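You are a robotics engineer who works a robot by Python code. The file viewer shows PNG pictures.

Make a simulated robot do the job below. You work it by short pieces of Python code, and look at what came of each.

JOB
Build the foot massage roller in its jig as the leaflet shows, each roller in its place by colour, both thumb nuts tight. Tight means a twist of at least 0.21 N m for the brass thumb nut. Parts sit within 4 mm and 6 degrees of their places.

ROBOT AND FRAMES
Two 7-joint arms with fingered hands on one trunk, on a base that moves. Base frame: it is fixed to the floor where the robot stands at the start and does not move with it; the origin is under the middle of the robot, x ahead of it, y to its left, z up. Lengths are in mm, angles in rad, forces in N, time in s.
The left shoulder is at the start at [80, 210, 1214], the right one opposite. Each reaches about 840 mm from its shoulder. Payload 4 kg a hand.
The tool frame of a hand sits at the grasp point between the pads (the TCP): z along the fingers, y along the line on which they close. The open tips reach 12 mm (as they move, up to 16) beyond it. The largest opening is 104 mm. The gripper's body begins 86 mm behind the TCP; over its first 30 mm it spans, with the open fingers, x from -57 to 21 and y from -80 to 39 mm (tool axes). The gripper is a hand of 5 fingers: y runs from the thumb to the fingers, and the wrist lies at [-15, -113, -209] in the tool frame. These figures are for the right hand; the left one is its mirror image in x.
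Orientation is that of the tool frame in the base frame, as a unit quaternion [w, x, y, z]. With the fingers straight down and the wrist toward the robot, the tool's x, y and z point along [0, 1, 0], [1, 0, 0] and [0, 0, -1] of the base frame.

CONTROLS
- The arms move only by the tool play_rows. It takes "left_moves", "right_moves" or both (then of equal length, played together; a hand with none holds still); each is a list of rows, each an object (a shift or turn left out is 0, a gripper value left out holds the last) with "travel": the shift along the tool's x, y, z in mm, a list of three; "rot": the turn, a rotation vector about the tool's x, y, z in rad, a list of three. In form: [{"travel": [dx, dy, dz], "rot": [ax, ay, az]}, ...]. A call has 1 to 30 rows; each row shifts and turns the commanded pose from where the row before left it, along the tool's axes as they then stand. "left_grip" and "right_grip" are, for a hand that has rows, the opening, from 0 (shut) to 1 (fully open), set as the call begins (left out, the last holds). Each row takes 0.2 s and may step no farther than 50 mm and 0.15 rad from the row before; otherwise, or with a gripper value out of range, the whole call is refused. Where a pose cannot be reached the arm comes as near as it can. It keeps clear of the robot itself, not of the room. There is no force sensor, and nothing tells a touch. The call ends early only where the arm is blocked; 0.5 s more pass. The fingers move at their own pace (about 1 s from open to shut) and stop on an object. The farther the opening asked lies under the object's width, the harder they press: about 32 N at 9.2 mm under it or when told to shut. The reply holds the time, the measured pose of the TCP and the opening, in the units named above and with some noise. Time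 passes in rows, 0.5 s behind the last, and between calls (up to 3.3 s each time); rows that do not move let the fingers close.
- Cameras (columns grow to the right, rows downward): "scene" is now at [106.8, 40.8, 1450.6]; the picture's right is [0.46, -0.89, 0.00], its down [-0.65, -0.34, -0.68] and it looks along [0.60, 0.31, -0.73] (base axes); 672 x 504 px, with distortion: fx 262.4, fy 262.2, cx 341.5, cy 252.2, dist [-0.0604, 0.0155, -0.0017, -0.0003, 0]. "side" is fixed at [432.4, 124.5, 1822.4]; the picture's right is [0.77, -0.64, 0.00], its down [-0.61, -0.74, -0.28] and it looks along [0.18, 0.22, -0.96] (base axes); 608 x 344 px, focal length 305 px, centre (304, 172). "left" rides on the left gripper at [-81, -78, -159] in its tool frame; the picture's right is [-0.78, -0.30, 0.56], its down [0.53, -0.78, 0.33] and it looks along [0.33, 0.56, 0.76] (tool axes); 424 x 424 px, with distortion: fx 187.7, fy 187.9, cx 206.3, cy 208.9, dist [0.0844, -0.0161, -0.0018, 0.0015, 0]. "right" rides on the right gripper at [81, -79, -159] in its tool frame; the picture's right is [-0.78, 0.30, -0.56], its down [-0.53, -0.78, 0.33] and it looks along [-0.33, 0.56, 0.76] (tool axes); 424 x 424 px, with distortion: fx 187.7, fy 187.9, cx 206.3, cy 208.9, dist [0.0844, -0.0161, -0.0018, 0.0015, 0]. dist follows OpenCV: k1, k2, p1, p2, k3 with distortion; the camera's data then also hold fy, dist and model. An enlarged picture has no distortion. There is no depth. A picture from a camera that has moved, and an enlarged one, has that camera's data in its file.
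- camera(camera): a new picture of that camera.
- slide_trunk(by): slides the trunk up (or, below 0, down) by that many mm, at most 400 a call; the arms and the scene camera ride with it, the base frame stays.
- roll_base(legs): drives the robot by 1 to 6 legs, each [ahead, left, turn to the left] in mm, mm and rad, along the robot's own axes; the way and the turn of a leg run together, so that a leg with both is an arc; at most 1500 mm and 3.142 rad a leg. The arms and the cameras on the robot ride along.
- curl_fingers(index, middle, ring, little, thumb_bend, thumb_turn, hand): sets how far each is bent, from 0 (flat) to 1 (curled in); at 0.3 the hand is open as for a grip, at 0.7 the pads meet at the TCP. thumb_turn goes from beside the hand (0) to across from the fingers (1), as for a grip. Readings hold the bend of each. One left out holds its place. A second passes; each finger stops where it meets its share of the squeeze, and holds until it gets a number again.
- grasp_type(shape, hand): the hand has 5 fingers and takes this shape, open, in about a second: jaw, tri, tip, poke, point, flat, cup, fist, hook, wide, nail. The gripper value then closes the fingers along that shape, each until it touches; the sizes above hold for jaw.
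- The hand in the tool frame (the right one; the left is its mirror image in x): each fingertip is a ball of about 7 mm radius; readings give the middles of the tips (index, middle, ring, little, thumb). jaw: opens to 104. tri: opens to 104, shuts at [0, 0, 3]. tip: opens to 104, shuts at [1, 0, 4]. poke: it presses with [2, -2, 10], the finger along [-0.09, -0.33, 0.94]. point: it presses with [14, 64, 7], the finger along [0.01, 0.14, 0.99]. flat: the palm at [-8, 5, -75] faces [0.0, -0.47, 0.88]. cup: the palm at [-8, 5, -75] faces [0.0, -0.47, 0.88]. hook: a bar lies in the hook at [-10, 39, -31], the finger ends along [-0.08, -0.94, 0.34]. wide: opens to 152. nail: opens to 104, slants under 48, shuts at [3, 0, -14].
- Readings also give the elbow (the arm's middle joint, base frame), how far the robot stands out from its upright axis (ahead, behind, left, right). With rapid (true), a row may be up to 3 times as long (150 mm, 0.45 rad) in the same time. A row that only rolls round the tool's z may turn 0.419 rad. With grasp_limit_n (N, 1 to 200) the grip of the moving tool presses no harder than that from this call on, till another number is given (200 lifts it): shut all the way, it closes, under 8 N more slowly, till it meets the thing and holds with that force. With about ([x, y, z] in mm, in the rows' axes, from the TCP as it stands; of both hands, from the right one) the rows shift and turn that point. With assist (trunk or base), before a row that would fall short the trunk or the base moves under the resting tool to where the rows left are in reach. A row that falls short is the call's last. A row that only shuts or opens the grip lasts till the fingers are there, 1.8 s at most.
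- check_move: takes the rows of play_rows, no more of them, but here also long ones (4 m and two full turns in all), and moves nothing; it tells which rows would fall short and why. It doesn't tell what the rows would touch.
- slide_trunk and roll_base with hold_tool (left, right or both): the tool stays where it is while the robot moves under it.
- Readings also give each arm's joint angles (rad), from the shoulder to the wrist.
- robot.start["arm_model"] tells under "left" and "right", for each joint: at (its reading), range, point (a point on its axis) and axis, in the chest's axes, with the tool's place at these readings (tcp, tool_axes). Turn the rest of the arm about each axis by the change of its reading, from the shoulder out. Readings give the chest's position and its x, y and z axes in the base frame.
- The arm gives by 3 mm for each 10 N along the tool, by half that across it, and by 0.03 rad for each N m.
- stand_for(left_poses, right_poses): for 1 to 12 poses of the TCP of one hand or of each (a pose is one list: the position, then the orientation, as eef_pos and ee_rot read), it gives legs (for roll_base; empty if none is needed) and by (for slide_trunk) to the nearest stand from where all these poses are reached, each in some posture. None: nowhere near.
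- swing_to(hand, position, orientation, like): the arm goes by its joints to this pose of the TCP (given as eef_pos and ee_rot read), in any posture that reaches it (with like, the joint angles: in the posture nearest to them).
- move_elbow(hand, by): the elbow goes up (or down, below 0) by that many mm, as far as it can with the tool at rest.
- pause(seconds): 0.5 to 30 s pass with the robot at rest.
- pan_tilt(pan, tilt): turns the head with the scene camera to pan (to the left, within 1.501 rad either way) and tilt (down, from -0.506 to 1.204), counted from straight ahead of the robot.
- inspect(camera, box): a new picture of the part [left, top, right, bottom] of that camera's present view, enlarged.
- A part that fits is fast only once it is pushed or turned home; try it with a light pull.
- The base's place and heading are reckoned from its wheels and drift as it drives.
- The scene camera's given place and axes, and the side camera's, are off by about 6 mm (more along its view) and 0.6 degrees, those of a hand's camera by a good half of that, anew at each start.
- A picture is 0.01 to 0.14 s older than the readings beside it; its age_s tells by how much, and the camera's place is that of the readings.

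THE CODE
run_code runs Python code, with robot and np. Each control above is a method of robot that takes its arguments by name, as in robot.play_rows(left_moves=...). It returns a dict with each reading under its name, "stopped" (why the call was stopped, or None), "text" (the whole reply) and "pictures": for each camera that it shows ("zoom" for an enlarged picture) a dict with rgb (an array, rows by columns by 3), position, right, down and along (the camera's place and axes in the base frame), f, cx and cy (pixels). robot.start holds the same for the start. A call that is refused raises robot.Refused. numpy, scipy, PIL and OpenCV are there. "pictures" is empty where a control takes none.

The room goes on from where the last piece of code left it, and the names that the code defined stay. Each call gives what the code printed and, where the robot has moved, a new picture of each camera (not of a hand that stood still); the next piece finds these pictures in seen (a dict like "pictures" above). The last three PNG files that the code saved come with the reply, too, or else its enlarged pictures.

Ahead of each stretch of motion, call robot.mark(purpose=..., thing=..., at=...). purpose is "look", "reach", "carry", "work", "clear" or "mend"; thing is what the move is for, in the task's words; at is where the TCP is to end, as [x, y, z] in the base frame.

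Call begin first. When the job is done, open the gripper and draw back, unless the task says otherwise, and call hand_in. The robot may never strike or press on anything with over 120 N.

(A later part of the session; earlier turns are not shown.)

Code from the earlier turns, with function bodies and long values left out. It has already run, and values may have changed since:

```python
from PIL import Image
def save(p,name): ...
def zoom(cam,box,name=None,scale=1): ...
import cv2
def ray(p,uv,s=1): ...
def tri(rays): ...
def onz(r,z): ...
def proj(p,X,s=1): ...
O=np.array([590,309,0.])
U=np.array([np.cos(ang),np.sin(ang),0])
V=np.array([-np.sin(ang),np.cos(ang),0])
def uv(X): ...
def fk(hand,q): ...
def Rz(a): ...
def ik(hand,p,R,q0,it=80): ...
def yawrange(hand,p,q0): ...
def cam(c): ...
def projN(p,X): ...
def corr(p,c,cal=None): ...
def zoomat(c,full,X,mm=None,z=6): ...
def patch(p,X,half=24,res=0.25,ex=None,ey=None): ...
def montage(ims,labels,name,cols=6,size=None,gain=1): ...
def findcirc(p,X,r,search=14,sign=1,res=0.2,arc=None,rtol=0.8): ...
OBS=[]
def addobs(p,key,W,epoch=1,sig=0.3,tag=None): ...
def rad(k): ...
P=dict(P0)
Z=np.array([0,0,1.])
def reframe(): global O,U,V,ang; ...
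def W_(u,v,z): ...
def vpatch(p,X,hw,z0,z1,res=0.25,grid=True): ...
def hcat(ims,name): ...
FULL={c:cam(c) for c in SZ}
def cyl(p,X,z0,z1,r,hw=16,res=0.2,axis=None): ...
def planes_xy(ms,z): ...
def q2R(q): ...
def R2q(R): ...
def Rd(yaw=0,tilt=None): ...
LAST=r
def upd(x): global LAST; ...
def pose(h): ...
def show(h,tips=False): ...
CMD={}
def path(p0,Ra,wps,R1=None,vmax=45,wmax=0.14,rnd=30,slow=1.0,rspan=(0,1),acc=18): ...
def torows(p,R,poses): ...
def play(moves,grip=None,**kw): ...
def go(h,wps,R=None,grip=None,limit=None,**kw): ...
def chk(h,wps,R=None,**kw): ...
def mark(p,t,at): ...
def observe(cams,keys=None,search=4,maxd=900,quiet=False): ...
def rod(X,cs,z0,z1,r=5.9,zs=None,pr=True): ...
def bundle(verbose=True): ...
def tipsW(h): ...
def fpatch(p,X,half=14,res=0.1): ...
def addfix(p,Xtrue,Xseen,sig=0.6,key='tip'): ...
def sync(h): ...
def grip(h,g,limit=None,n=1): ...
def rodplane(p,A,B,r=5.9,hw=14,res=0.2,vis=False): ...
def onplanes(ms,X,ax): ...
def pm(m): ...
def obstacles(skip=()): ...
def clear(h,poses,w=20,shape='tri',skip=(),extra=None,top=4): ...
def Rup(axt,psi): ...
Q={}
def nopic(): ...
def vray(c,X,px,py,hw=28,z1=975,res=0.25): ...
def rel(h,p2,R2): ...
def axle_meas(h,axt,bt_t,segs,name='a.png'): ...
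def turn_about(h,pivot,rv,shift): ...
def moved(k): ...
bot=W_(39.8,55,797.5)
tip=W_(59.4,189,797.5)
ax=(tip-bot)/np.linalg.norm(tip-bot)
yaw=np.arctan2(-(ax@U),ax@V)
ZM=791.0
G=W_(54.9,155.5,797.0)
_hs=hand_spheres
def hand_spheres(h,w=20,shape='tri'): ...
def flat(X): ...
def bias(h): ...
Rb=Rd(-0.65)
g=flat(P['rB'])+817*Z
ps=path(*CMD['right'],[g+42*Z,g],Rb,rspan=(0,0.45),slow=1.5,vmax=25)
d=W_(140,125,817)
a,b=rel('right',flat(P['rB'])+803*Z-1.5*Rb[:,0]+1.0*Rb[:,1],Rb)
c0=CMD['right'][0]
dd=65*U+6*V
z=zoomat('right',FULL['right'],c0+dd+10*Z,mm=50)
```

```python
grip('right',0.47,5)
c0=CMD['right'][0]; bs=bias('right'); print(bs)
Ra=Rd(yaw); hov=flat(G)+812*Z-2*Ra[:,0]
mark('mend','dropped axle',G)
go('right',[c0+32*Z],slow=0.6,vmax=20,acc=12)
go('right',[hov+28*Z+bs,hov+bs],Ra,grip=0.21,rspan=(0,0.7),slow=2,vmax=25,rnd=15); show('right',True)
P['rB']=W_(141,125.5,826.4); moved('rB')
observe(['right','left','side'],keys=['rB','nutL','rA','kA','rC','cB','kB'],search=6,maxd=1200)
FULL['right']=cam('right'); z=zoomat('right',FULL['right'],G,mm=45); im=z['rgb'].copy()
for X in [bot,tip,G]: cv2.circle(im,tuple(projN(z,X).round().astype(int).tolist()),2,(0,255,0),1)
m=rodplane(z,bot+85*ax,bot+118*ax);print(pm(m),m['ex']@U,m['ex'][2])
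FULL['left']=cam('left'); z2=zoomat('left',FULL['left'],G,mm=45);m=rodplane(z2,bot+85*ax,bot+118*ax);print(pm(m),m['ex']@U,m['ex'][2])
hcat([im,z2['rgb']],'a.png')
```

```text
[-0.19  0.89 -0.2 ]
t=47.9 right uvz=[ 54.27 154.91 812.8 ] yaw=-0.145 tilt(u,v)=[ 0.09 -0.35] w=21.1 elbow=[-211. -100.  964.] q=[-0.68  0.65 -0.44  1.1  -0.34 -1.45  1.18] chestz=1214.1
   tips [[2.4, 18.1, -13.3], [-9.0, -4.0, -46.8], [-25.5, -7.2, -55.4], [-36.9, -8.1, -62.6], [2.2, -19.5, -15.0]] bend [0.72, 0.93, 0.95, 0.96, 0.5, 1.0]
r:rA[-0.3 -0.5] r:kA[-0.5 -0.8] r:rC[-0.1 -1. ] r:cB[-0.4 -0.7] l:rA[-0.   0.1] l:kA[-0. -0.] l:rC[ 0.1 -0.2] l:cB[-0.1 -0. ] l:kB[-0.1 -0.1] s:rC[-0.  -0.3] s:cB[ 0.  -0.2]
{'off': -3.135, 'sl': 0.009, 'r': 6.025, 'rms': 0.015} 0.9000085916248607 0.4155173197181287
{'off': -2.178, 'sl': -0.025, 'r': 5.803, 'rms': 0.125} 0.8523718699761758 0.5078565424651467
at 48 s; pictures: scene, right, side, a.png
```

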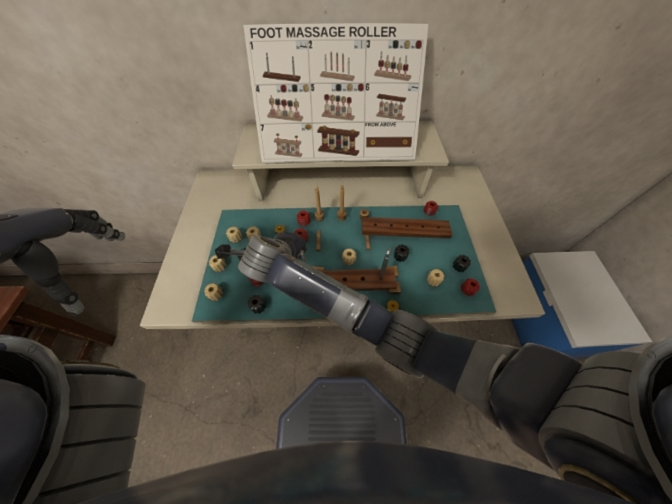

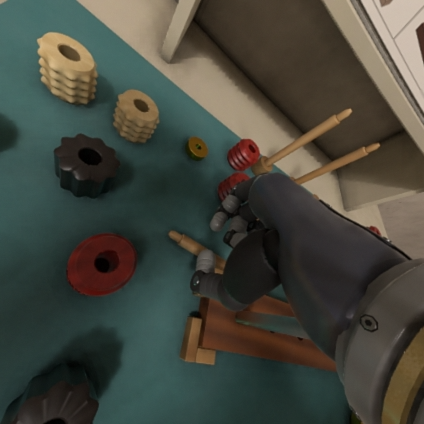

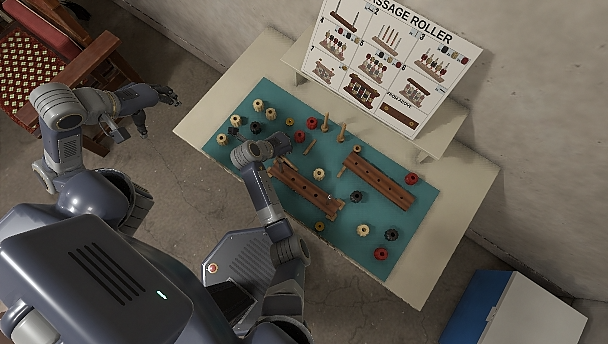

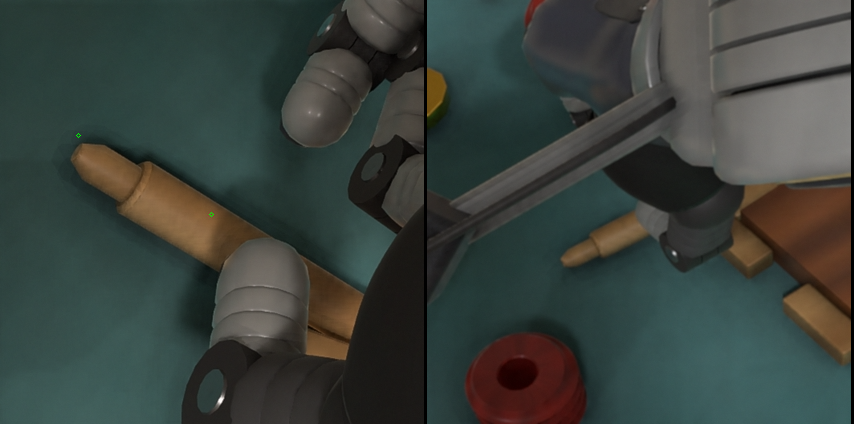

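```python
ims=[]
for c in ['scene','left','side','right']:
    FULL[c]=cam(c); Q[c]=zoomat(c,FULL[c],W_(155,160,806),mm=70)
    ims.append(patch(Q[c],W_(155,160,806),80,0.4))
montage(ims,['scene','left','side','right'],'a.png',cols=2,gain=1.3)
print(LAST['text'])
```

```text
t: 47.9
left_eef_pos: [370.0, 622.2, 1112.3]
left_ee_rot: [0.0, 0.621, 0.784, -0.002]
left_grip_width: 103.9
left_shape: jaw
left_bend: [0.3, 0.3, 0.3, 0.3, 0.3, 0.97]
left_fingertips: [[-5.6, 58.0, 2.8], [10.3, 58.9, 3.3], [28.0, 59.6, -0.2], [42.2, 56.9, -19.4], [-0.6, -58.5, 2.1]]
left_joint angles: [-1.395, -1.164, 2.513, 2.286, 1.592, -1.934, 0.304]
left_elbow: [93.0, 679.6, 1081.4]
right_eef_pos: [600.6, 465.9, 812.8]
right_ee_rot: [0.003, 0.666, 0.746, -0.001]
right_grip_width: 21.1
right_shape: nail
right_bend: [0.72, 0.93, 0.95, 0.96, 0.5, 1.0]
right_fingertips: [[2.4, 18.1, -13.3], [-9.0, -4.0, -46.8], [-25.5, -7.2, -55.4], [-36.9, -8.1, -62.6], [2.2, -19.5, -15.0]]
right_joint angles: [-0.677, 0.649, -0.438, 1.103, -0.339, -1.45, 1.182]
right_elbow: [409.2, 151.8, 964.1]
right joints allow a turn about the tool's z of: [1.047, -2.443]
trunk travel left (down, up): [-589.0, 251.0]
robot x, y, heading: [177.8, 207.6, 0.231]
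stands out: [531.0, 270.0, 537.0, 299.0]
chest position: [179.0, 213.3, 1214.1]
chest axes: [[0.9736, 0.2281, -0.0016], [-0.2281, 0.9736, -0.0017], [0.0012, 0.002, 1.0]]
head pan, tilt: [-0.002, 0.998]
at 48 s; pictures: a.png
```

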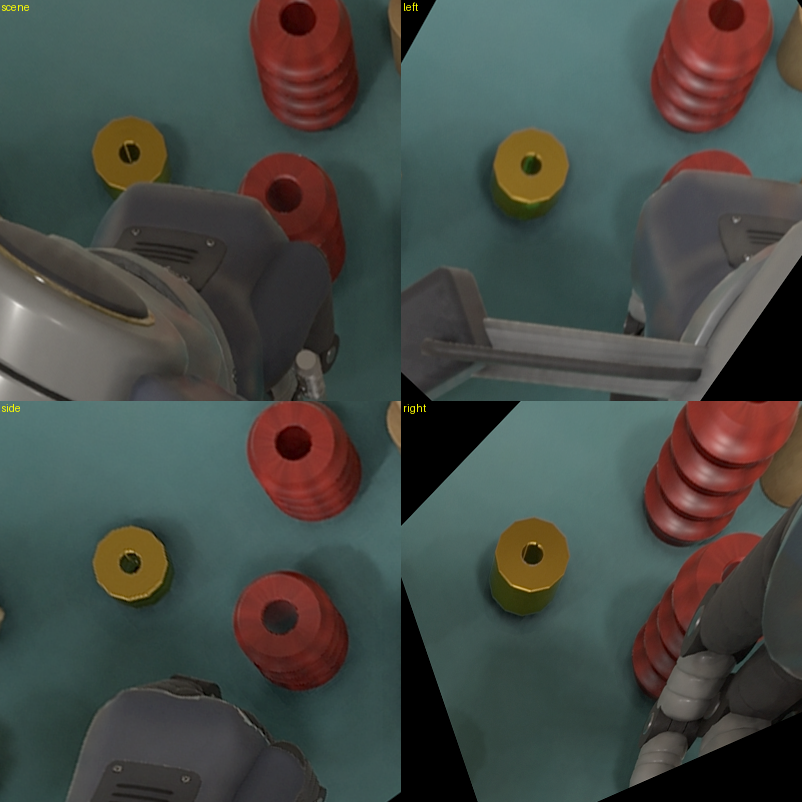

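```python
def nutpos(X):
    for c in ['scene','left','side','right']:
        FULL[c]=cam(c); z=zoomat(c,FULL[c],X,mm=45); f=findcirc(z,X,14.7,30,sign=-1)
        print(c,z['age_s'],None if f is None else (uv(f['W']),round(f['r'],2),round(f['inl'],2)))
nutpos(W_(172,188,806))
upd(robot.pause(seconds=0.5))
nutpos(W_(180,188,806))
ims=[]
for c in ['scene','left','side','right']:
    Q[c]=zoomat(c,FULL[c],W_(165,160,806),mm=70); ims.append(patch(Q[c],W_(165,160,806),80,0.6))
montage(ims,['scene','left','side','right'],'a.png',cols=4,gain=1.3)
```

```text
scene 0.032 (array([173.9 , 188.42, 806.  ]), np.float64(14.79), 0.69)
left 0.052 (array([169.15, 188.14, 806.  ]), np.float64(15.01), 0.58)
side 0.048 (array([170.25, 188.11, 806.  ]), np.float64(14.67), 0.81)
right 0.024 (array([173.93, 187.5 , 806.  ]), np.float64(14.81), 0.46)
scene 0.04 (array([174.15, 188.37, 806.  ]), np.float64(14.8), 0.69)
left 0.027 (array([174.38, 188.3 , 806.  ]), np.float64(15.02), 0.64)
side 0.023 (array([174.32, 188.25, 806.  ]), np.float64(14.69), 0.65)
right 0.032 (array([173.89, 187.6 , 806.  ]), np.float64(14.83), 0.46)
at 48 s; pictures: scene, side, a.png
```

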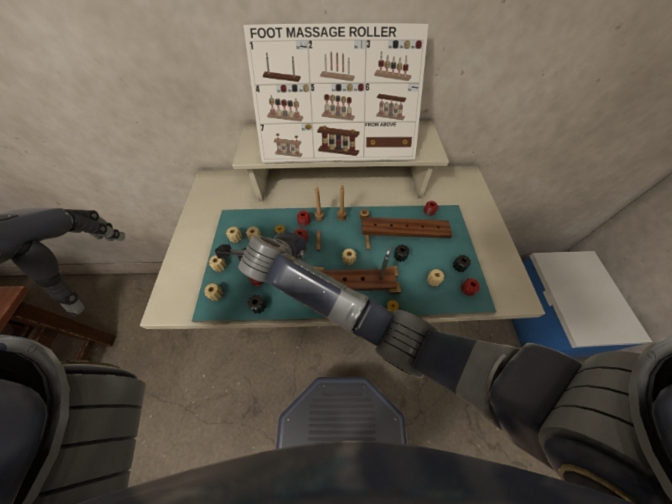

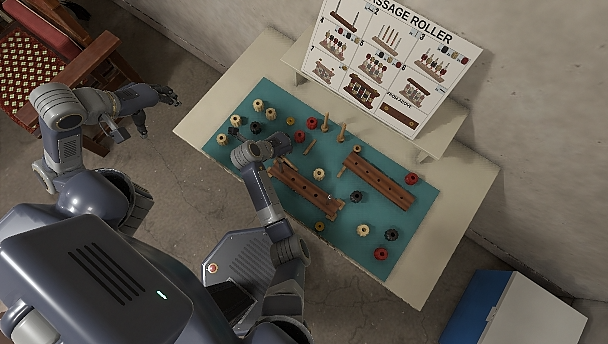

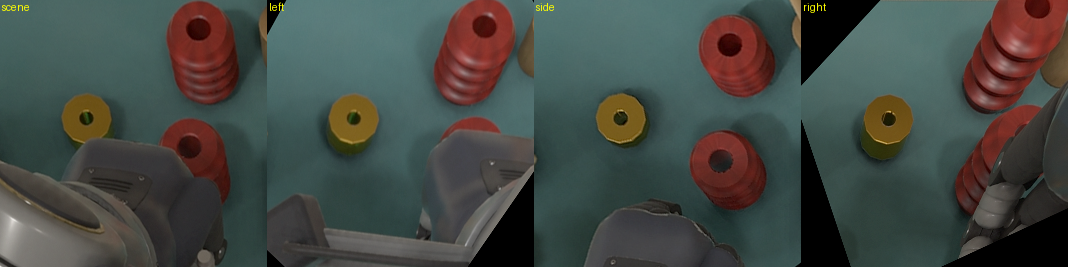

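```python
OBS[:]=[o for o in OBS if not(o['key']=='nutL' and o['tag'] in('t47.9','t48.4'))]
moved('nutL'); P['nutL']=W_(174.2,188.3,806)
FULL['right']=cam('right'); z=zoomat('right',FULL['right'],G,mm=45)
m=rodplane(z,bot+88*ax,bot+118*ax);print(pm(m))
G2=G+(m['off']/0.9+0.4)*Ra[:,1]; print(uv(G2))
mid=np.array([2.3,-0.7,-14.2]); tg=np.r_[G2[:2],ZM+4.5]-Ra@mid
print(uv(tg),clear('right',[(tg+2*Z,Ra)],22,'nail',skip=('table',)))
a,b=rel('right',tg,Ra)
go('right',[a+14*Z,a],b,vmax=9,acc=6,slow=1.5,rnd=5); show('right',True)
grip('right',0,5); show('right',True)
play({'right':[(a+8*i*Z,b) for i in range(1,5)]}); show('right',True)
FULL['right']=cam('right'); p,R=pose('right'); z=zoomat('right',FULL['right'],p+14*Z,mm=45); Image.fromarray(z['rgb']).resize((636,636)).save('a.png')
```

```text
{'off': -3.115, 'sl': 0.01, 'r': 6.023, 'rms': 0.014}
[ 51.87 155.94 797.  ]
[ 52.23 153.57 781.3 ] [('postL', (5.6, 0, [-30.0, -24.0, -118.0])), ('base', (10.2, 0, [0.0, -32.0, -24.0])), ('rB', (25.1, 0, [1.0, 39.0, -48.0])), ('rA', (38.8, 0, [0.0, -37.0, -55.0]))]
t=49.6 right uvz=[ 51.92 151.91 783.4 ] yaw=-0.148 tilt(u,v)=[0.16 0.38] w=22.4 elbow=[-219. -107.  957.] q=[-0.68  0.62 -0.44  1.05 -0.35 -1.37  1.23] chestz=1214.2
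   tips [[3.3, 18.6, -14.0], [-9.0, -4.0, -46.8], [-25.5, -7.2, -55.4], [-36.9, -8.1, -62.6], [2.2, -19.5, -15.0]] bend [0.72, 0.93, 0.95, 0.96, 0.5, 1.0]
t=50.3 right uvz=[ 52.46 151.97 783.3 ] yaw=-0.145 tilt(u,v)=[0.38 0.25] w=13.6 elbow=[-219. -107.  957.] q=[-0.68  0.62 -0.44  1.05 -0.35 -1.37  1.23] chestz=1214.1
   tips [[2.5, 11.9, -14.0], [-9.0, -4.0, -46.8], [-25.5, -7.2, -55.4], [-36.9, -8.1, -62.6], [1.5, -14.6, -14.7]] bend [0.74, 0.93, 0.95, 0.96, 0.5, 1.0]
t=51.6 right uvz=[ 51.75 153.2  813.9 ] yaw=-0.148 tilt(u,v)=[-0.06  0.1 ] w=8.4 elbow=[-211. -104.  965.] q=[-0.68  0.64 -0.43  1.12 -0.34 -1.45  1.18] chestz=1214.1
   tips [[4.1, 10.2, -13.8], [-8.3, -3.2, -56.4], [-25.6, -6.2, -62.9], [-37.3, -7.0, -68.5], [2.4, -13.3, -14.4]] bend [0.75, 0.99, 1.0, 1.0, 0.5, 1.0]
at 52 s; pictures: scene, right, side, a.png
```

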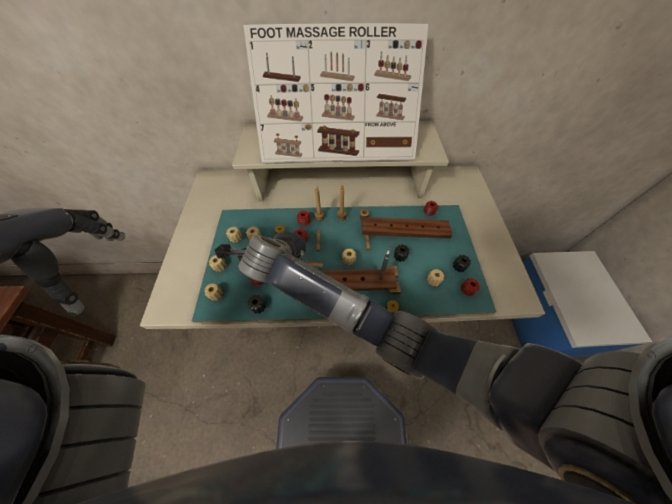

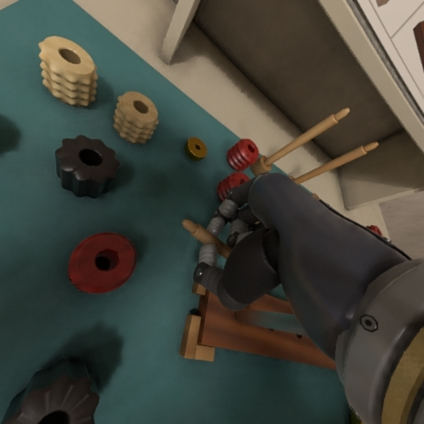

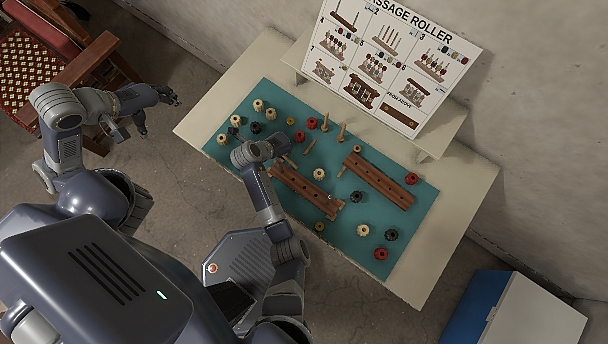

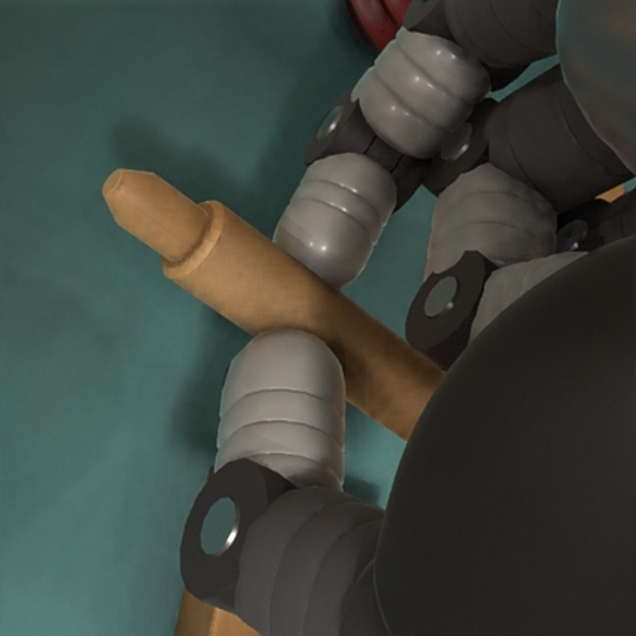

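```python
ct=np.array([3.2,-1.5,-14.5]); axt=np.array([1.,0,0])
m=rodplane(z,p+R@(ct-22*axt),p+R@(ct+17*axt),hw=12);print(pm(m),R.T@m['ex'])
ims=[]
for c in ['scene','side','left']:
    FULL[c]=cam(c); Q[c]=zoomat(c,FULL[c],p+R@(ct-50*axt),mm=75); ims.append(patch(Q[c],p+R@(ct-40*axt),80,0.4))
montage(ims,['scene','side','left'],'a.png',cols=3,gain=1.3); print(uv(p+R@(ct-40*axt)),uv(p+R@(ct-101*axt)))
```

```text
{'off': 0.047, 'sl': 0.054, 'r': 5.818, 'rms': 0.058} [-0.    0.88 -0.47]
[ 44.87 116.99 828.35] [ 35.89  56.66 828.26]
at 52 s; pictures: a.png
```

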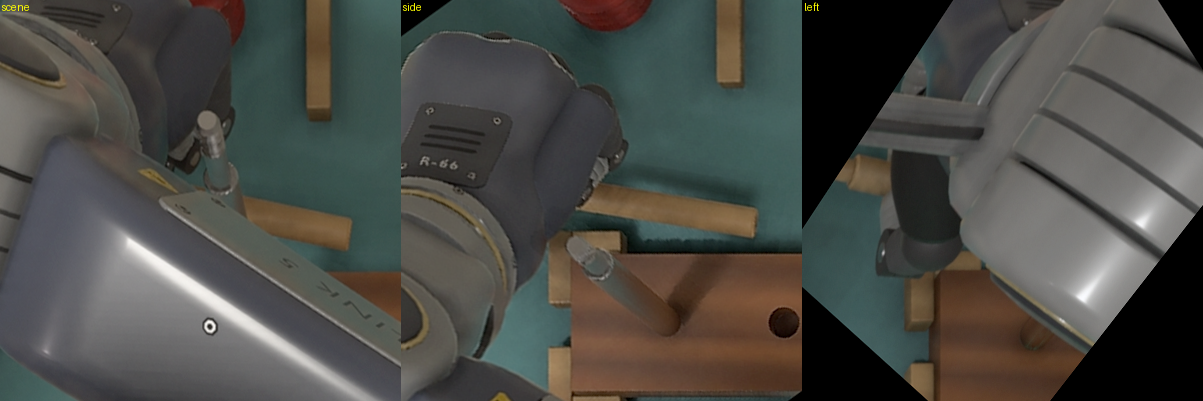

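```python
axt=np.array([np.cos(0.15),0,-np.sin(0.15)]); bt_t=ct-101*axt
Rf=Rup(axt,np.radians(50)); rodS=np.array([[*(ct+axt*s),6] for s in np.arange(-96,35,10)])
H1=flat(P['h1']); c0=CMD['right'][0]; tgt=H1+826*Z-Rf@bt_t
ps=path(*CMD['right'],[c0+(165*Z+6*U),tgt+75*Z+10*U,tgt],Rf,rspan=(0.36,0.86),slow=1.5,rnd=45); print(len(ps),clear('right',ps,12,'nail',extra=rodS,skip=('table',)))
print(robot.check_move(right_moves=torows(*CMD['right'],ps)[:30])['text'][:200]); nopic()
```

```text
24 [('postL', (5.4, 0, [-30.0, -24.0, -118.0])), ('base', (8.7, 0, [-92.0, -2.0, -0.0])), ('rA', (37.5, 0, [37.0, -2.0, -20.0])), ('rB', (38.4, 0, [1.0, 30.0, -29.0]))]
every row is in reach
right fingertips at the last pose, as now bent (base frame): [[585.0, 345.0, 928.0], [554.0, 311.0, 921.0], [547.0, 304.0, 906.0], [544.0, 298.0, 895.0], [564.0, 354.0, 927.0]]
at 52 s; pictures: scene, side, a.png
```

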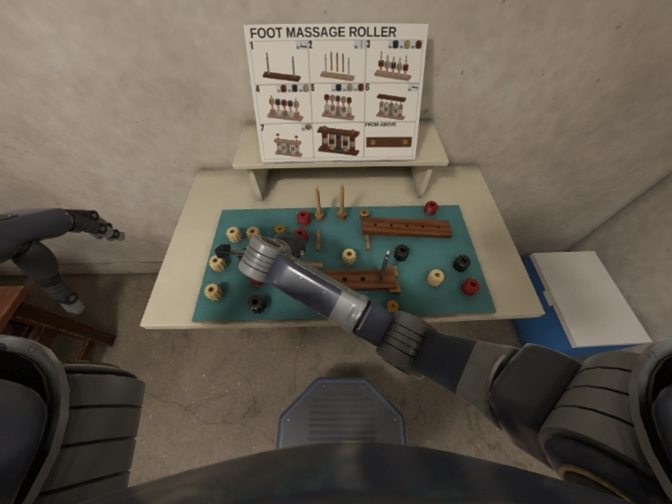

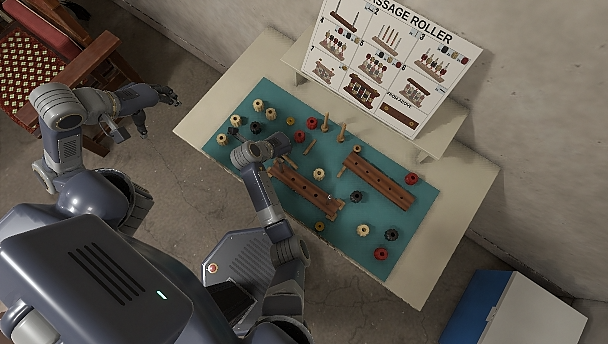

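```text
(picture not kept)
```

```python
cl=clear('right',ps[5:],12,'nail',extra=rodS,skip=('table',)); print(cl)
assert cl[0][1][0]>10
mark('carry','axle',H1+895*Z)
play({'right':ps+[ps[-1]]}); show('right',True)
M,bt,ax=axle_meas('right',axt,bt_t,{'right':[(108,119)],'scene':[(6,22)],'left':[(6,25),(25,70)],'side':[]})
print(uv(bt),ax)
```

```text
[('postL', (14.3, 17, [0.0, -13.0, 3.0])), ('base', (18.0, 18, [-92.0, -2.0, -0.0])), ('postR', (49.7, 13, [-31.0, 8.0, -100.0])), ('cM', (65.0, 17, [-92.0, -2.0, -0.0]))]
t=56.7 right uvz=[  7.96  57.81 923.1 ] yaw=-0.482 tilt(u,v)=[36.41 43.35] w=8.2 elbow=[-423. -245.  927.] q=[-0.52 -0.24 -0.32  1.78 -1.46 -0.59  2.91] chestz=1213.7
   tips [[4.1, 10.2, -13.8], [-8.8, -3.0, -57.3], [-25.2, -4.9, -64.3], [-37.5, -5.8, -69.3], [3.6, -12.1, -16.4]] bend [0.75, 1.0, 1.0, 1.0, 0.5, 1.0]
right (108, 119) {'off': -1.176, 'sl': -0.035, 'r': 5.874, 'rms': 0.007} [ 0.33 -0.94]
scene (6, 22) {'off': -3.627, 'sl': 0.103, 'r': 5.634, 'rms': 0.057} [ 0.09 -1.  ]
left (6, 25) {'off': 1.32, 'sl': -0.049, 'r': 5.99, 'rms': 0.009} [-0.75 -0.66]
left (25, 70) {'off': -0.454, 'sl': -0.055, 'r': 6.0, 'rms': 0.06} [-0.75 -0.66]
[ -2.55  47.99 827.5 ] [0. 0. 1.]
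at 57 s; pictures: scene, right, side, a.png
```

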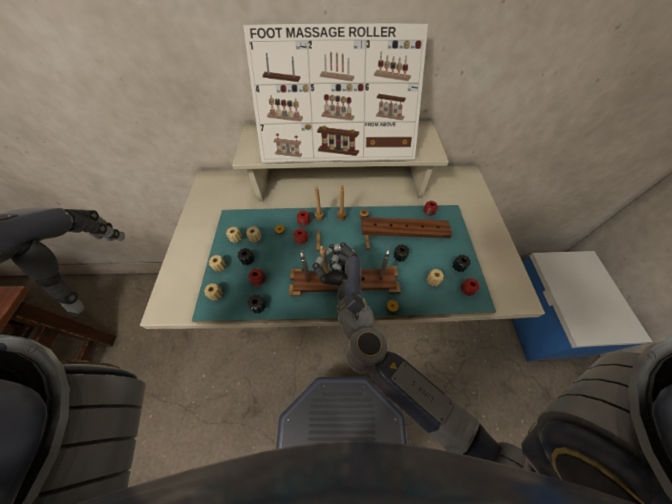

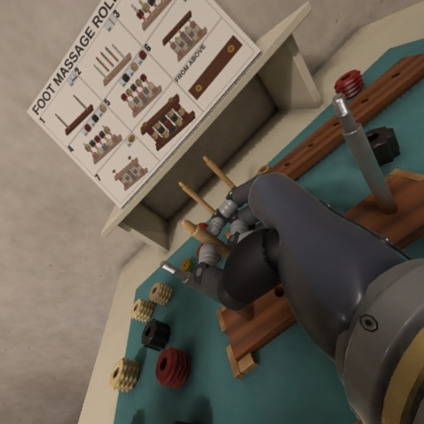

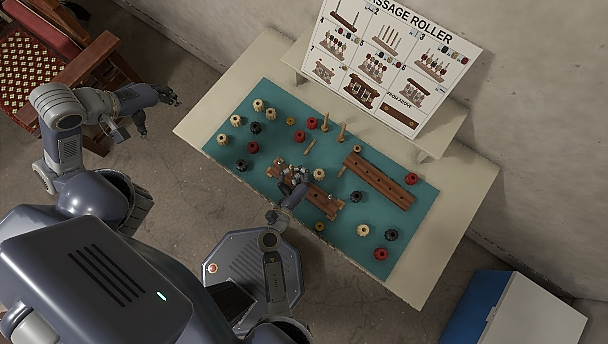

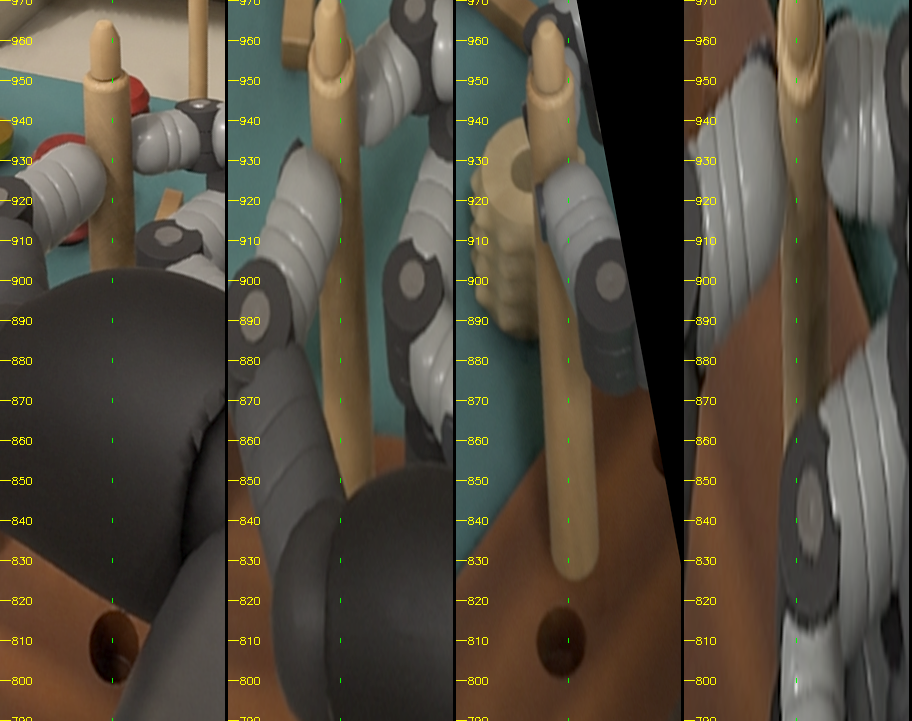

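```python
def fitline(M,bt,ax):
    """rod offset (in plane normal to ax) as a+b*s from per-camera stretches"""
    e1=U-(U@ax)*ax;e1/=np.linalg.norm(e1);e2=np.cross(ax,e1);A=[];b=[]
    for m in M:
        ex=np.array([m['ex']@e1,m['ex']@e2])
        A.append(np.r_[ex,ex*m['mid']]);b.append(m['off'])
        w=m.get('len',20)/8; A.append(np.r_[0,0,ex]*w*1.0);b.append(m['sl']*w*1.0)
    x=np.linalg.lstsq(np.array(A),np.array(b),rcond=None)[0]
    a2=ax+x[2]*e1+x[3]*e2
    return bt+x[0]*e1+x[1]*e2,a2/np.linalg.norm(a2),(np.array(A)@x-np.array(b))[::2]
def stretches(bt,ax,segs,pr=True):
    M=[]
    for c in segs:
        FULL[c]=cam(c)
        for s0,s1 in segs[c]:
            z=zoomat(c,FULL[c],bt+(s0+s1)/2*ax,mm=(s1-s0)/2+14)
            if z is None: continue
            m=rodplane(z,bt+s0*ax,bt+s1*ax,hw=11); m['mid']=(s0+s1)/2; m['len']=s1-s0; m['cam']=c; M.append(m)
            if pr: print(c,(s0,s1),pm(m),np.array([m['ex']@U,m['ex']@V]))
    return M
M=stretches(bt,ax,{'scene':[(30,58),(106,116)],'left':[(6,25),(25,48)],'right':[(108,119),(78,90)]})
b2,a2,e=fitline([m for m in M if m['cam']!='right'],bt,ax);print(uv(b2),a2@U,a2@V,e)
observe(['right'],keys=['h1','rA','kA','kM']); nopic()
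```

```text
scene (30, 58) {'off': 1.599, 'sl': -0.045, 'r': 5.896, 'rms': 0.028} [ 0.09 -1.  ]
scene (106, 116) {'off': -0.539, 'sl': -0.024, 'r': 6.783, 'rms': 0.039} [ 0.09 -1.  ]
left (6, 25) {'off': 1.321, 'sl': -0.049, 'r': 5.991, 'rms': 0.01} [-0.75 -0.66]
left (25, 48) {'off': 0.233, 'sl': -0.049, 'r': 6.013, 'rms': 0.006} [-0.75 -0.66]
right (108, 119) {'off': -1.18, 'sl': -0.034, 'r': 5.871, 'rms': 0.01} [ 0.33 -0.94]
right (78, 90) {'off': -0.139, 'sl': -0.006, 'r': 5.822, 'rms': 0.015} [ 0.33 -0.94]
[ -2.71  44.95 827.5 ] 0.04206760259930643 0.0373300457134461 [ 0. -0. -0.  0.]
r:h1[-1.5  0. ] r:rA[-1.3  0. ] r:kA[-1.2  0.2]
at 57 s; pictures: a.png
```

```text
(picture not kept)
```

```python
p,R=pose('right')
btw=W_(-2.25,44.5,827.6); axw=Z+0.024*U+0.048*V; axw/=np.linalg.norm(axw)
axt=R.T@axw; bt_t=R.T@(btw-p)
a,b=turn_about('right',btw,np.cross(axw,Z),H1+811.5*Z-btw)
play({'right':path(*CMD['right'],[a],b,acc=6,vmax=6)+[(a,b)]}); show('right',True)
p,R=pose('right'); bt=p+R@bt_t; ax=R@axt
M=stretches(bt,ax,{'scene':[(32,55),(55,80)],'left':[(6,25),(25,48)],'right':[(108,119)]})
b2,a2,e=fitline([m for m in M if m['cam']!='right'],bt,ax);print(uv(bt),uv(b2),a2@U,a2@V,e)
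ims=[]
for c in ['right','scene','left','side']:
    FULL[c]=cam(c); Q[c]=zoomat(c,FULL[c],bt+60*Z,mm=85); ims.append(vpatch(Q[c],H1,28,790,970)[0])
hcat(ims,'a.png')
```

```text
t=57.5 right uvz=[  8.54  58.07 914.3 ] yaw=-0.476 tilt(u,v)=[36.49 43.5 ] w=8.2 elbow=[-431. -236.  927.] q=[-0.39 -0.26 -0.41  1.75 -1.56 -0.55  3.  ] chestz=1213.9
   tips [[4.1, 10.2, -13.8], [-8.8, -3.0, -57.3], [-25.2, -4.9, -64.3], [-37.5, -5.8, -69.3], [3.6, -12.1, -16.4]] bend [0.75, 1.0, 1.0, 1.0, 0.5, 1.0]
scene (32, 55) {'off': 0.327, 'sl': -0.005, 'r': 5.919, 'rms': 0.058} [ 0.14 -0.99]
scene (55, 80) {'off': 0.614, 'sl': 0.034, 'r': 5.837, 'rms': 0.134} [ 0.14 -0.99]
left (6, 25) {'off': 0.191, 'sl': -0.006, 'r': 6.022, 'rms': 0.004} [-0.73 -0.69]
left (25, 48) {'off': -0.02, 'sl': -0.006, 'r': 6.025, 'rms': 0.005} [-0.73 -0.69]
right (108, 119) {'off': -0.031, 'sl': -0.003, 'r': 5.944, 'rms': 0.02} [ 0.35 -0.93]
[ -0.61  46.37 818.48] [ -1.19  46.5  818.49] 0.03504795017218392 0.02181327430583621 [-0.  0. -0.  0.]
at 58 s; pictures: scene, right, side, a.png
```

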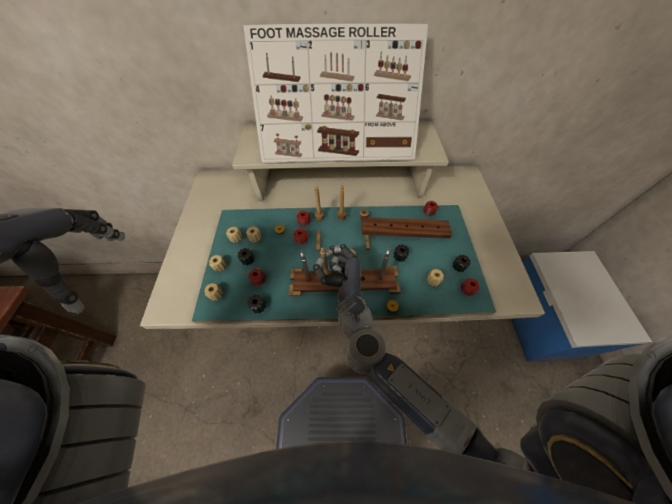

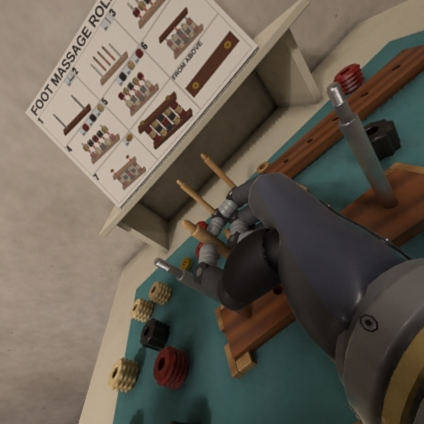

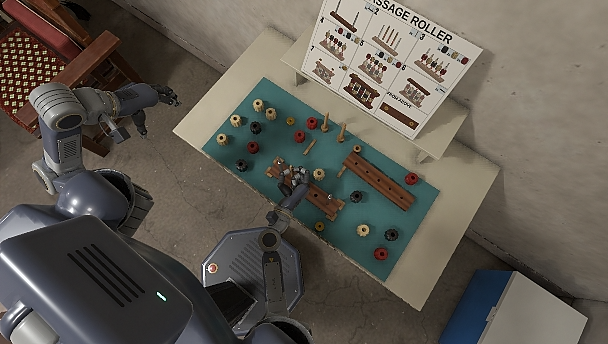

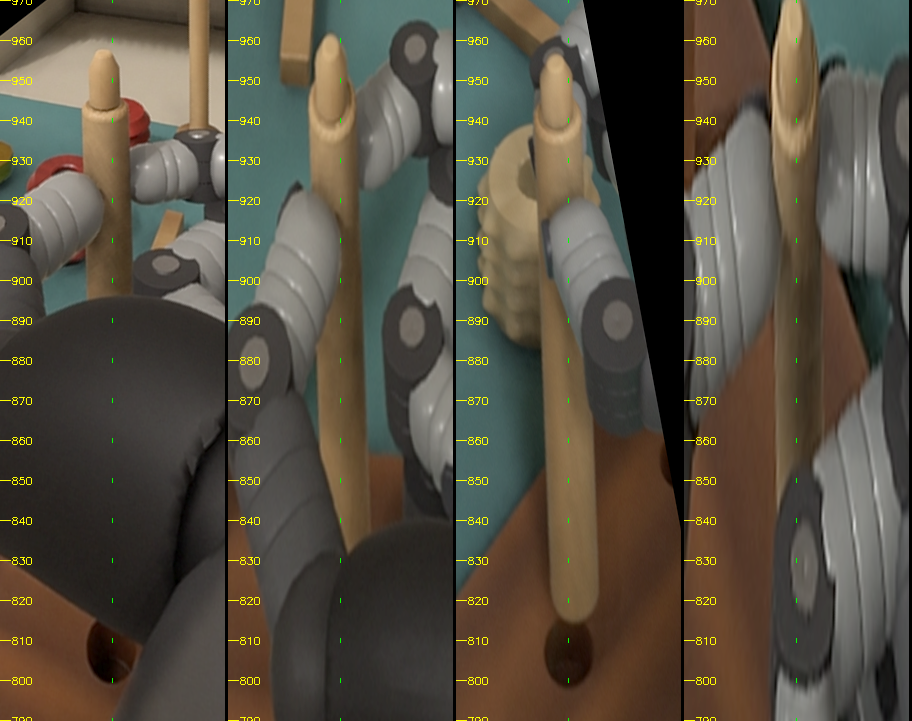

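```python
print(LAST['text'][:700]); print([k for k in LAST if k not in robot.start])
def chest():
    return np.array(LAST['chest position'],float),np.array(LAST['chest axes'],float).T
def sim_ik(h,poses,q=None):
    c,Rc=chest(); q=np.array(LAST[h+'_joint angles'] if q is None else q); out=[]
    for p_,R_ in poses:
        q,ok=ik(h,Rc.T@(p_-c),Rc.T@R_,q,40); out.append((q.copy(),ok,uv(c+Rc@fk(h,q)[2][3])))
    return out
p,R=pose('right')
for psi in (20,30,40,50,60,70):
    Rf=Rup(axt,np.radians(psi)); t1=H1+811*Z-Rf@bt_t
    o=sim_ik('right',path(p,R,[t1],Rf,wmax=0.05)+[(t1-8*Z,Rf),(t1-16*Z,Rf)])
    print(psi,o[-3][0],o[-1][0],o[-1][1],o[-1][2],clear('right',[(t1-16*Z,Rf)],24,'nail',top=2))
nopic()
```

```text
t: 57.5
left_eef_pos: [369.6, 622.4, 1112.3]
left_ee_rot: [0.0, 0.621, 0.784, -0.002]
left_grip_width: 103.9
left_shape: jaw
left_bend: [0.3, 0.3, 0.3, 0.3, 0.3, 0.97]
left_fingertips: [[-5.6, 58.0, 2.8], [10.3, 58.9, 3.3], [28.0, 59.6, -0.2], [42.2, 56.9, -19.4], [-0.6, -58.5, 2.1]]
left_joint angles: [-1.395, -1.162, 2.51, 2.285, 1.588, -1.932, 0.298]
left_elbow: [93.0, 679.6, 1081.4]
right_eef_pos: [581.1, 360.6, 914.3]
right_ee_rot: [-0.354, 0.637, 0.402, 0.555]
right_grip_width: 8.2
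right_shape: nail
right_bend: [0.75, 1.0, 1.0, 1.0, 0.5, 1.0]
right_fingertips: [[4.1, 10.2, -13.8], [-8.8, -3.0, -57.3], [-25.2, -4.9, -64.3], [-37.5, -5.8, -69.3], [3.6, -12.1, -16.4]]
right_joint angles: 
['right hand out of reach, approached as far as the arm can', "right joints allow a turn about the tool's z of"]
20 [ 0.98 -0.17 -2.01  1.5  -1.57 -1.31  2.98] [ 0.82 -0.22 -1.79  1.47 -1.62 -1.25  2.98] False [-401.88 -162.03  920.44] [('postL', (10.0, 0, [0.0, -24.0, -6.0])), ('base', (36.7, 0, [-34.0, 12.0, -60.0]))]
30 [ 0.21 -0.07 -1.28  1.6  -1.47 -1.17  2.98] [ 0.43 -0.22 -1.34  1.59 -1.62 -0.99  2.98] False [-417.06 -182.58  922.07] [('postL', (11.3, 0, [0.0, -19.0, 3.0])), ('base', (35.3, 0, [-34.0, 12.0, -60.0]))]
40 [-0.08 -0.22 -0.79  1.69 -1.57 -0.79  2.98] [-0.05 -0.23 -0.81  1.66 -1.57 -0.77  2.98] False [-427.45 -211.55  924.92] [('postL', (10.8, 0, [0.0, -19.0, 3.0])), ('base', (34.5, 0, [-34.0, 12.0, -60.0]))]
50 [-0.19 -0.28 -0.54  1.74 -1.57 -0.47  2.98] [-0.17 -0.28 -0.55  1.71 -1.57 -0.46  2.98] False [-444.36 -219.91  930.79] [('postL', (11.7, 0, [0.0, -19.0, 3.0])), ('base', (34.4, 0, [-34.0, 12.0, -60.0]))]
60 [-0.17 -0.32 -0.4   1.76 -1.57 -0.14  2.98] [-0.16 -0.31 -0.4   1.73 -1.57 -0.13  2.98] False [-453.48 -217.96  933.95] [('postL', (13.9, 0, [0.0, -19.0, 3.0])), ('base', (34.4, 0, [-34.0, 12.0, -60.0]))]
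70 [-0.14 -0.3  -0.29  1.73 -1.46  0.18  2.88] [-0.04 -0.3  -0.35  1.68 -1.28  0.22  2.67] True [-453.65 -203.97  933.25] [('postL', (16.9, 0, [0.0, -19.0, 3.0])), ('postR', (27.6, 0, [-31.0, 8.0, -100.0]))]
at 58 s; pictures: a.png
```

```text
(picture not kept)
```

```python
print(LAST['right hand out of reach, approached as far as the arm can'])
btw=p+R@bt_t
for dz in (0,-40,-80):
    o=sim_ik('right',[(p-dz*f*Z,R) for f in (0.25,0.5,0.75,1)]+[(p-dz*Z+(H1+z_*Z-btw),R) for z_ in (811,803,795,790)])
    print(dz,[(x[0][[4,5,6]],x[1]) for x in o[3:]],o[-1][2])
def play(moves,grip=None,**kw):
    n=max(len(v) for v in moves.values()); rows={}
    for h,v in moves.items():
        v=list(v)+[v[-1]]*(n-len(v)); rows[h]=torows(*CMD[h],v)
    for i in range(0,n,30):
        a={h+'_moves':rows[h][i:i+30] for h in moves}
        if grip and i==0: a.update({h+'_grip':float(g) for h,g in grip.items()})
        x=upd(robot.play_rows(**a,**kw))
        odd=[k for k in x if k not in robot.start and 'allow a turn' not in k]
        if odd: print('NOTE',{k:x[k] for k in odd})
        if x['stopped'] or any('out of reach' in k for k in odd):
            for h in moves: CMD[h]=pose(h); show(h)
            raise RuntimeError('stopped or short')
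    for h,v in moves.items(): CMD[h]=v[-1]
    return x
nopic()
```

```text
row 2 (row 2: joint 7 at its end (1 is at the shoulder); short by 4.0 mm and 0.017 rad)
0 [(array([-1.57, -0.51,  2.98]), False), (array([-1.57, -0.51,  2.98]), False), (array([-1.57, -0.5 ,  2.98]), False), (array([-1.57, -0.5 ,  2.98]), False), (array([-1.57, -0.49,  2.98]), False)] [-437.66 -223.4   928.88]
-40 [(array([-1.36, -0.57,  2.76]), True), (array([-1.39, -0.57,  2.8 ]), True), (array([-1.44, -0.56,  2.85]), True), (array([-1.48, -0.55,  2.9 ]), True), (array([-1.5 , -0.55,  2.94]), True)] [-429.55 -235.2   927.8 ]
-80 [(array([-1.17, -0.65,  2.54]), True), (array([-1.2 , -0.63,  2.58]), True), (array([-1.24, -0.62,  2.62]), True), (array([-1.27, -0.6 ,  2.66]), True), (array([-1.3 , -0.59,  2.69]), True)] [-425.2  -233.23  926.3 ]
at 58 s; pictures: a.png
```

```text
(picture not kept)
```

```python
mark('carry','axle',H1+895*Z)
upd(robot.slide_trunk(by=-70,hold_tool='right')); show('right',True); show('left')
sync('right');sync('left')
p,R=pose('right'); btw=p+R@bt_t+W_(-0.3,0,0)-O; axw=R@axt+0.006*U; print(uv(btw),axw@U,axw@V)
a,b=turn_about('right',btw,np.cross(axw,Z),H1+811.5*Z-btw)
play({'right':path(*CMD['right'],[a],b,acc=5,vmax=5)+[(a,b)]}); show('right',True)
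p,R=pose('right'); bt=p+R@bt_t; ax=R@axt
M=stretches(bt,ax,{'scene':[(32,55),(55,80)],'left':[(6,25),(25,48)],'right':[(108,119)]})
b2,a2,e=fitline([m for m in M if m['cam']!='right'],bt,ax);print(uv(bt),uv(b2),a2@U,a2@V,e)
ims=[]
for c in ['right','scene','left','side']:
    FULL[c]=cam(c); Q[c]=zoomat(c,FULL[c],bt+60*Z,mm=85); ims.append(vpatch(Q[c],H1,28,790,970)[0])
hcat(ims,'a.png')
```

```text
t=59.3 right uvz=[  8.65  56.9  916.3 ] yaw=-0.476 tilt(u,v)=[36.49 43.5 ] w=7.8 elbow=[-425. -232.  855.] q=[-0.37 -0.23 -0.46  1.96 -1.21 -0.63  2.58] chestz=1145.3
   tips [[4.1, 10.2, -13.8], [-8.8, -3.0, -57.3], [-25.2, -4.9, -64.3], [-37.5, -5.8, -69.3], [2.8, -12.2, -14.7]] bend [0.75, 1.0, 1.0, 1.0, 0.5, 1.0]
t=59.3 left uvz=[-129.14  364.03 1042.7 ] yaw=-0.027 tilt(u,v)=[-0.18 -0.14] w=103.9 elbow=[-387.  489. 1009.] q=[-1.39 -1.16  2.51  2.29  1.58 -1.93  0.3 ] chestz=1145.3
[ -0.8   45.21 820.48] 0.01894763081396153 0.031037906839907592
t=60.1 right uvz=[  7.86  57.84 907.5 ] yaw=-0.469 tilt(u,v)=[36.72 43.62] w=7.8 elbow=[-429. -237.  858.] q=[-0.37 -0.25 -0.45  1.92 -1.34 -0.58  2.74] chestz=1145.3
   tips [[4.1, 10.2, -13.8], [-8.8, -3.0, -57.3], [-25.2, -4.9, -64.3], [-37.5, -5.8, -69.3], [2.8, -12.2, -14.7]] bend [0.75, 1.0, 1.0, 1.0, 0.5, 1.0]
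scene (32, 55) {'off': 0.923, 'sl': -0.009, 'r': 5.932, 'rms': 0.046} [ 0.09 -1.  ]
scene (55, 80) {'off': 0.833, 'sl': -0.001, 'r': 5.863, 'rms': 0.139} [ 0.09 -1.  ]
left (6, 25) {'off': 2.841, 'sl': -0.013, 'r': 5.959, 'rms': 0.003} [-0.75 -0.66]
left (25, 48) {'off': 2.634, 'sl': -0.011, 'r': 5.982, 'rms': 0.002} [-0.75 -0.66]
right (108, 119) {'off': 0.35, 'sl': -0.008, 'r': 6.103, 'rms': 0.012} [ 0.36 -0.93]
[  0.46  49.13 811.21] [ -2.34  47.78 811.2 ] 0.00378911266341387 0.004772181037551997 [ 0. -0.  0. -0.]
at 60 s; pictures: scene, right, left, side, a.png
```

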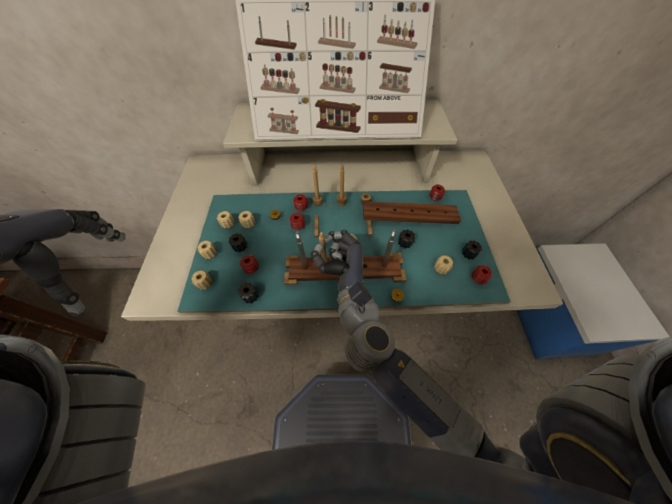

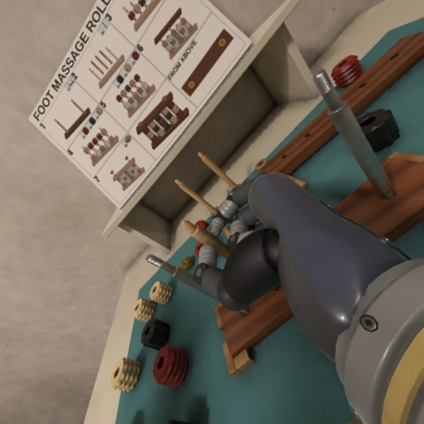

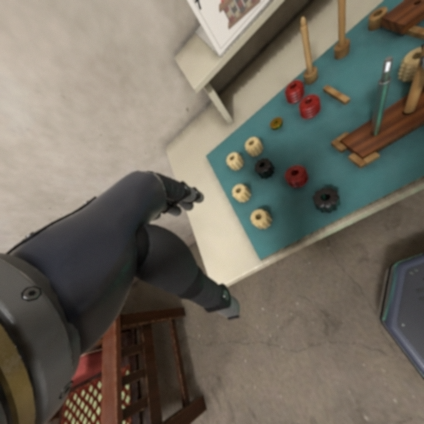

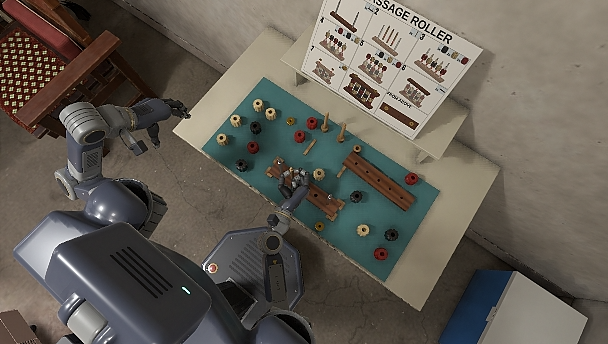

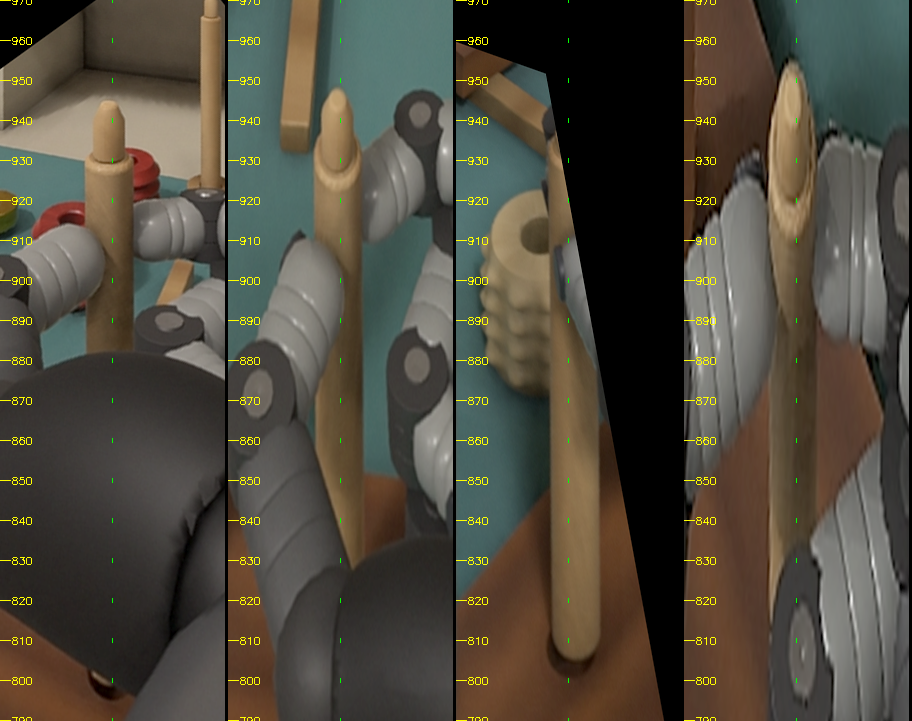

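```python
def resid(c,keys,search=3):
    FULL[c]=cam(c); out=[]
    for k in keys:
        z=zoomat(c,FULL[c],P[k],mm=14)
        if z is None: continue
        f=findcirc(z,P[k],rad(k),search)
        if f and f['inl']>0.6 and f['score']>0.7: out.append((k,np.array([(f['W']-P[k])@U,(f['W']-P[k])@V])))
    return out
P['rB']=W_(141,125.5,826.4)
rs=resid('scene',['rA','kM','kB','cM','h3','nutR']);rl=resid('left',['rA','kB','kA','cM']);print(rs,rl)
ds=np.mean([x[1] for x in rs],0); dl=np.mean([x[1] for x in rl],0)
es=np.array([0.09,-1]);el=np.array([-0.75,-0.66]); d0=uv(bt)[:2]-np.array([0,48])
os_=0.923+0.005*43+d0@es-ds@es; ol=2.84+0.012*15+d0@el-dl@el; print(os_,ol)
d=np.linalg.solve(np.array([es,el]),[os_,ol]);print('foot-hole',d); nopic()
```

```text
[('rA', array([-0.09, -0.15])), ('kM', array([-0.07, -0.  ])), ('kB', array([-0.08, -0.3 ])), ('h3', array([-0.06,  0.  ])), ('nutR', array([0.11, 0.03]))] [('rA', array([ 0.15, -1.24])), ('kB', array([ 0.01, -1.28])), ('kA', array([ 0.13, -1.14]))]
-0.033702875654851666 1.1990736187767286
foot-hole [-1.51 -0.1 ]
at 60 s; pictures: a.png
```

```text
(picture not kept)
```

```python
p0,R0_=pose('right'); a,b=CMD['right']; want=p0+1.5*U+0.1*V
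mark('work','axle into the left-hand hole',H1+895*Z)
a=a+1.5*U+0.1*V
play({'right':[(a,b)]}); p,R=pose('right'); foot=lambda p,R:p+R@bt_t
e=foot(p,R)-foot(p0,R0_)-(1.5*U+0.1*V); print('err',e@U,e@V,e[2])
a=a-flat(e)*0.7
play({'right':[(a-z_*Z,b) for z_ in (1.5,3,4.5,6,7.5,9)]}); show('right',True)
p,R=pose('right'); e=foot(p,R)-foot(p0,R0_); print('moved',e@U,e@V,e[2])
ims=[]
for c in ['right','scene','left','side']:
    FULL[c]=cam(c); Q[c]=zoomat(c,FULL[c],H1+870*Z,mm=85); ims.append(vpatch(Q[c],H1,28,790,970)[0])
hcat(ims,'a.png')
```

```text
err -1.845258290990266 -1.5918156938744576 -1.0824670262204563
t=62.2 right uvz=[ 10.04  57.47 898.8 ] yaw=-0.469 tilt(u,v)=[36.72 43.6 ] w=8.2 elbow=[-428. -232.  859.] q=[-0.36 -0.24 -0.45  1.88 -1.37 -0.56  2.78] chestz=1145.3
   tips [[4.1, 10.2, -13.8], [-8.8, -3.0, -57.3], [-25.2, -4.9, -64.3], [-37.5, -5.8, -69.3], [2.8, -12.2, -14.7]] bend [0.75, 1.0, 1.0, 1.0, 0.5, 1.0]
moved 2.261347656723293 -0.628331221897914 -8.682467026220479
at 62 s; pictures: scene, right, side, a.png
```

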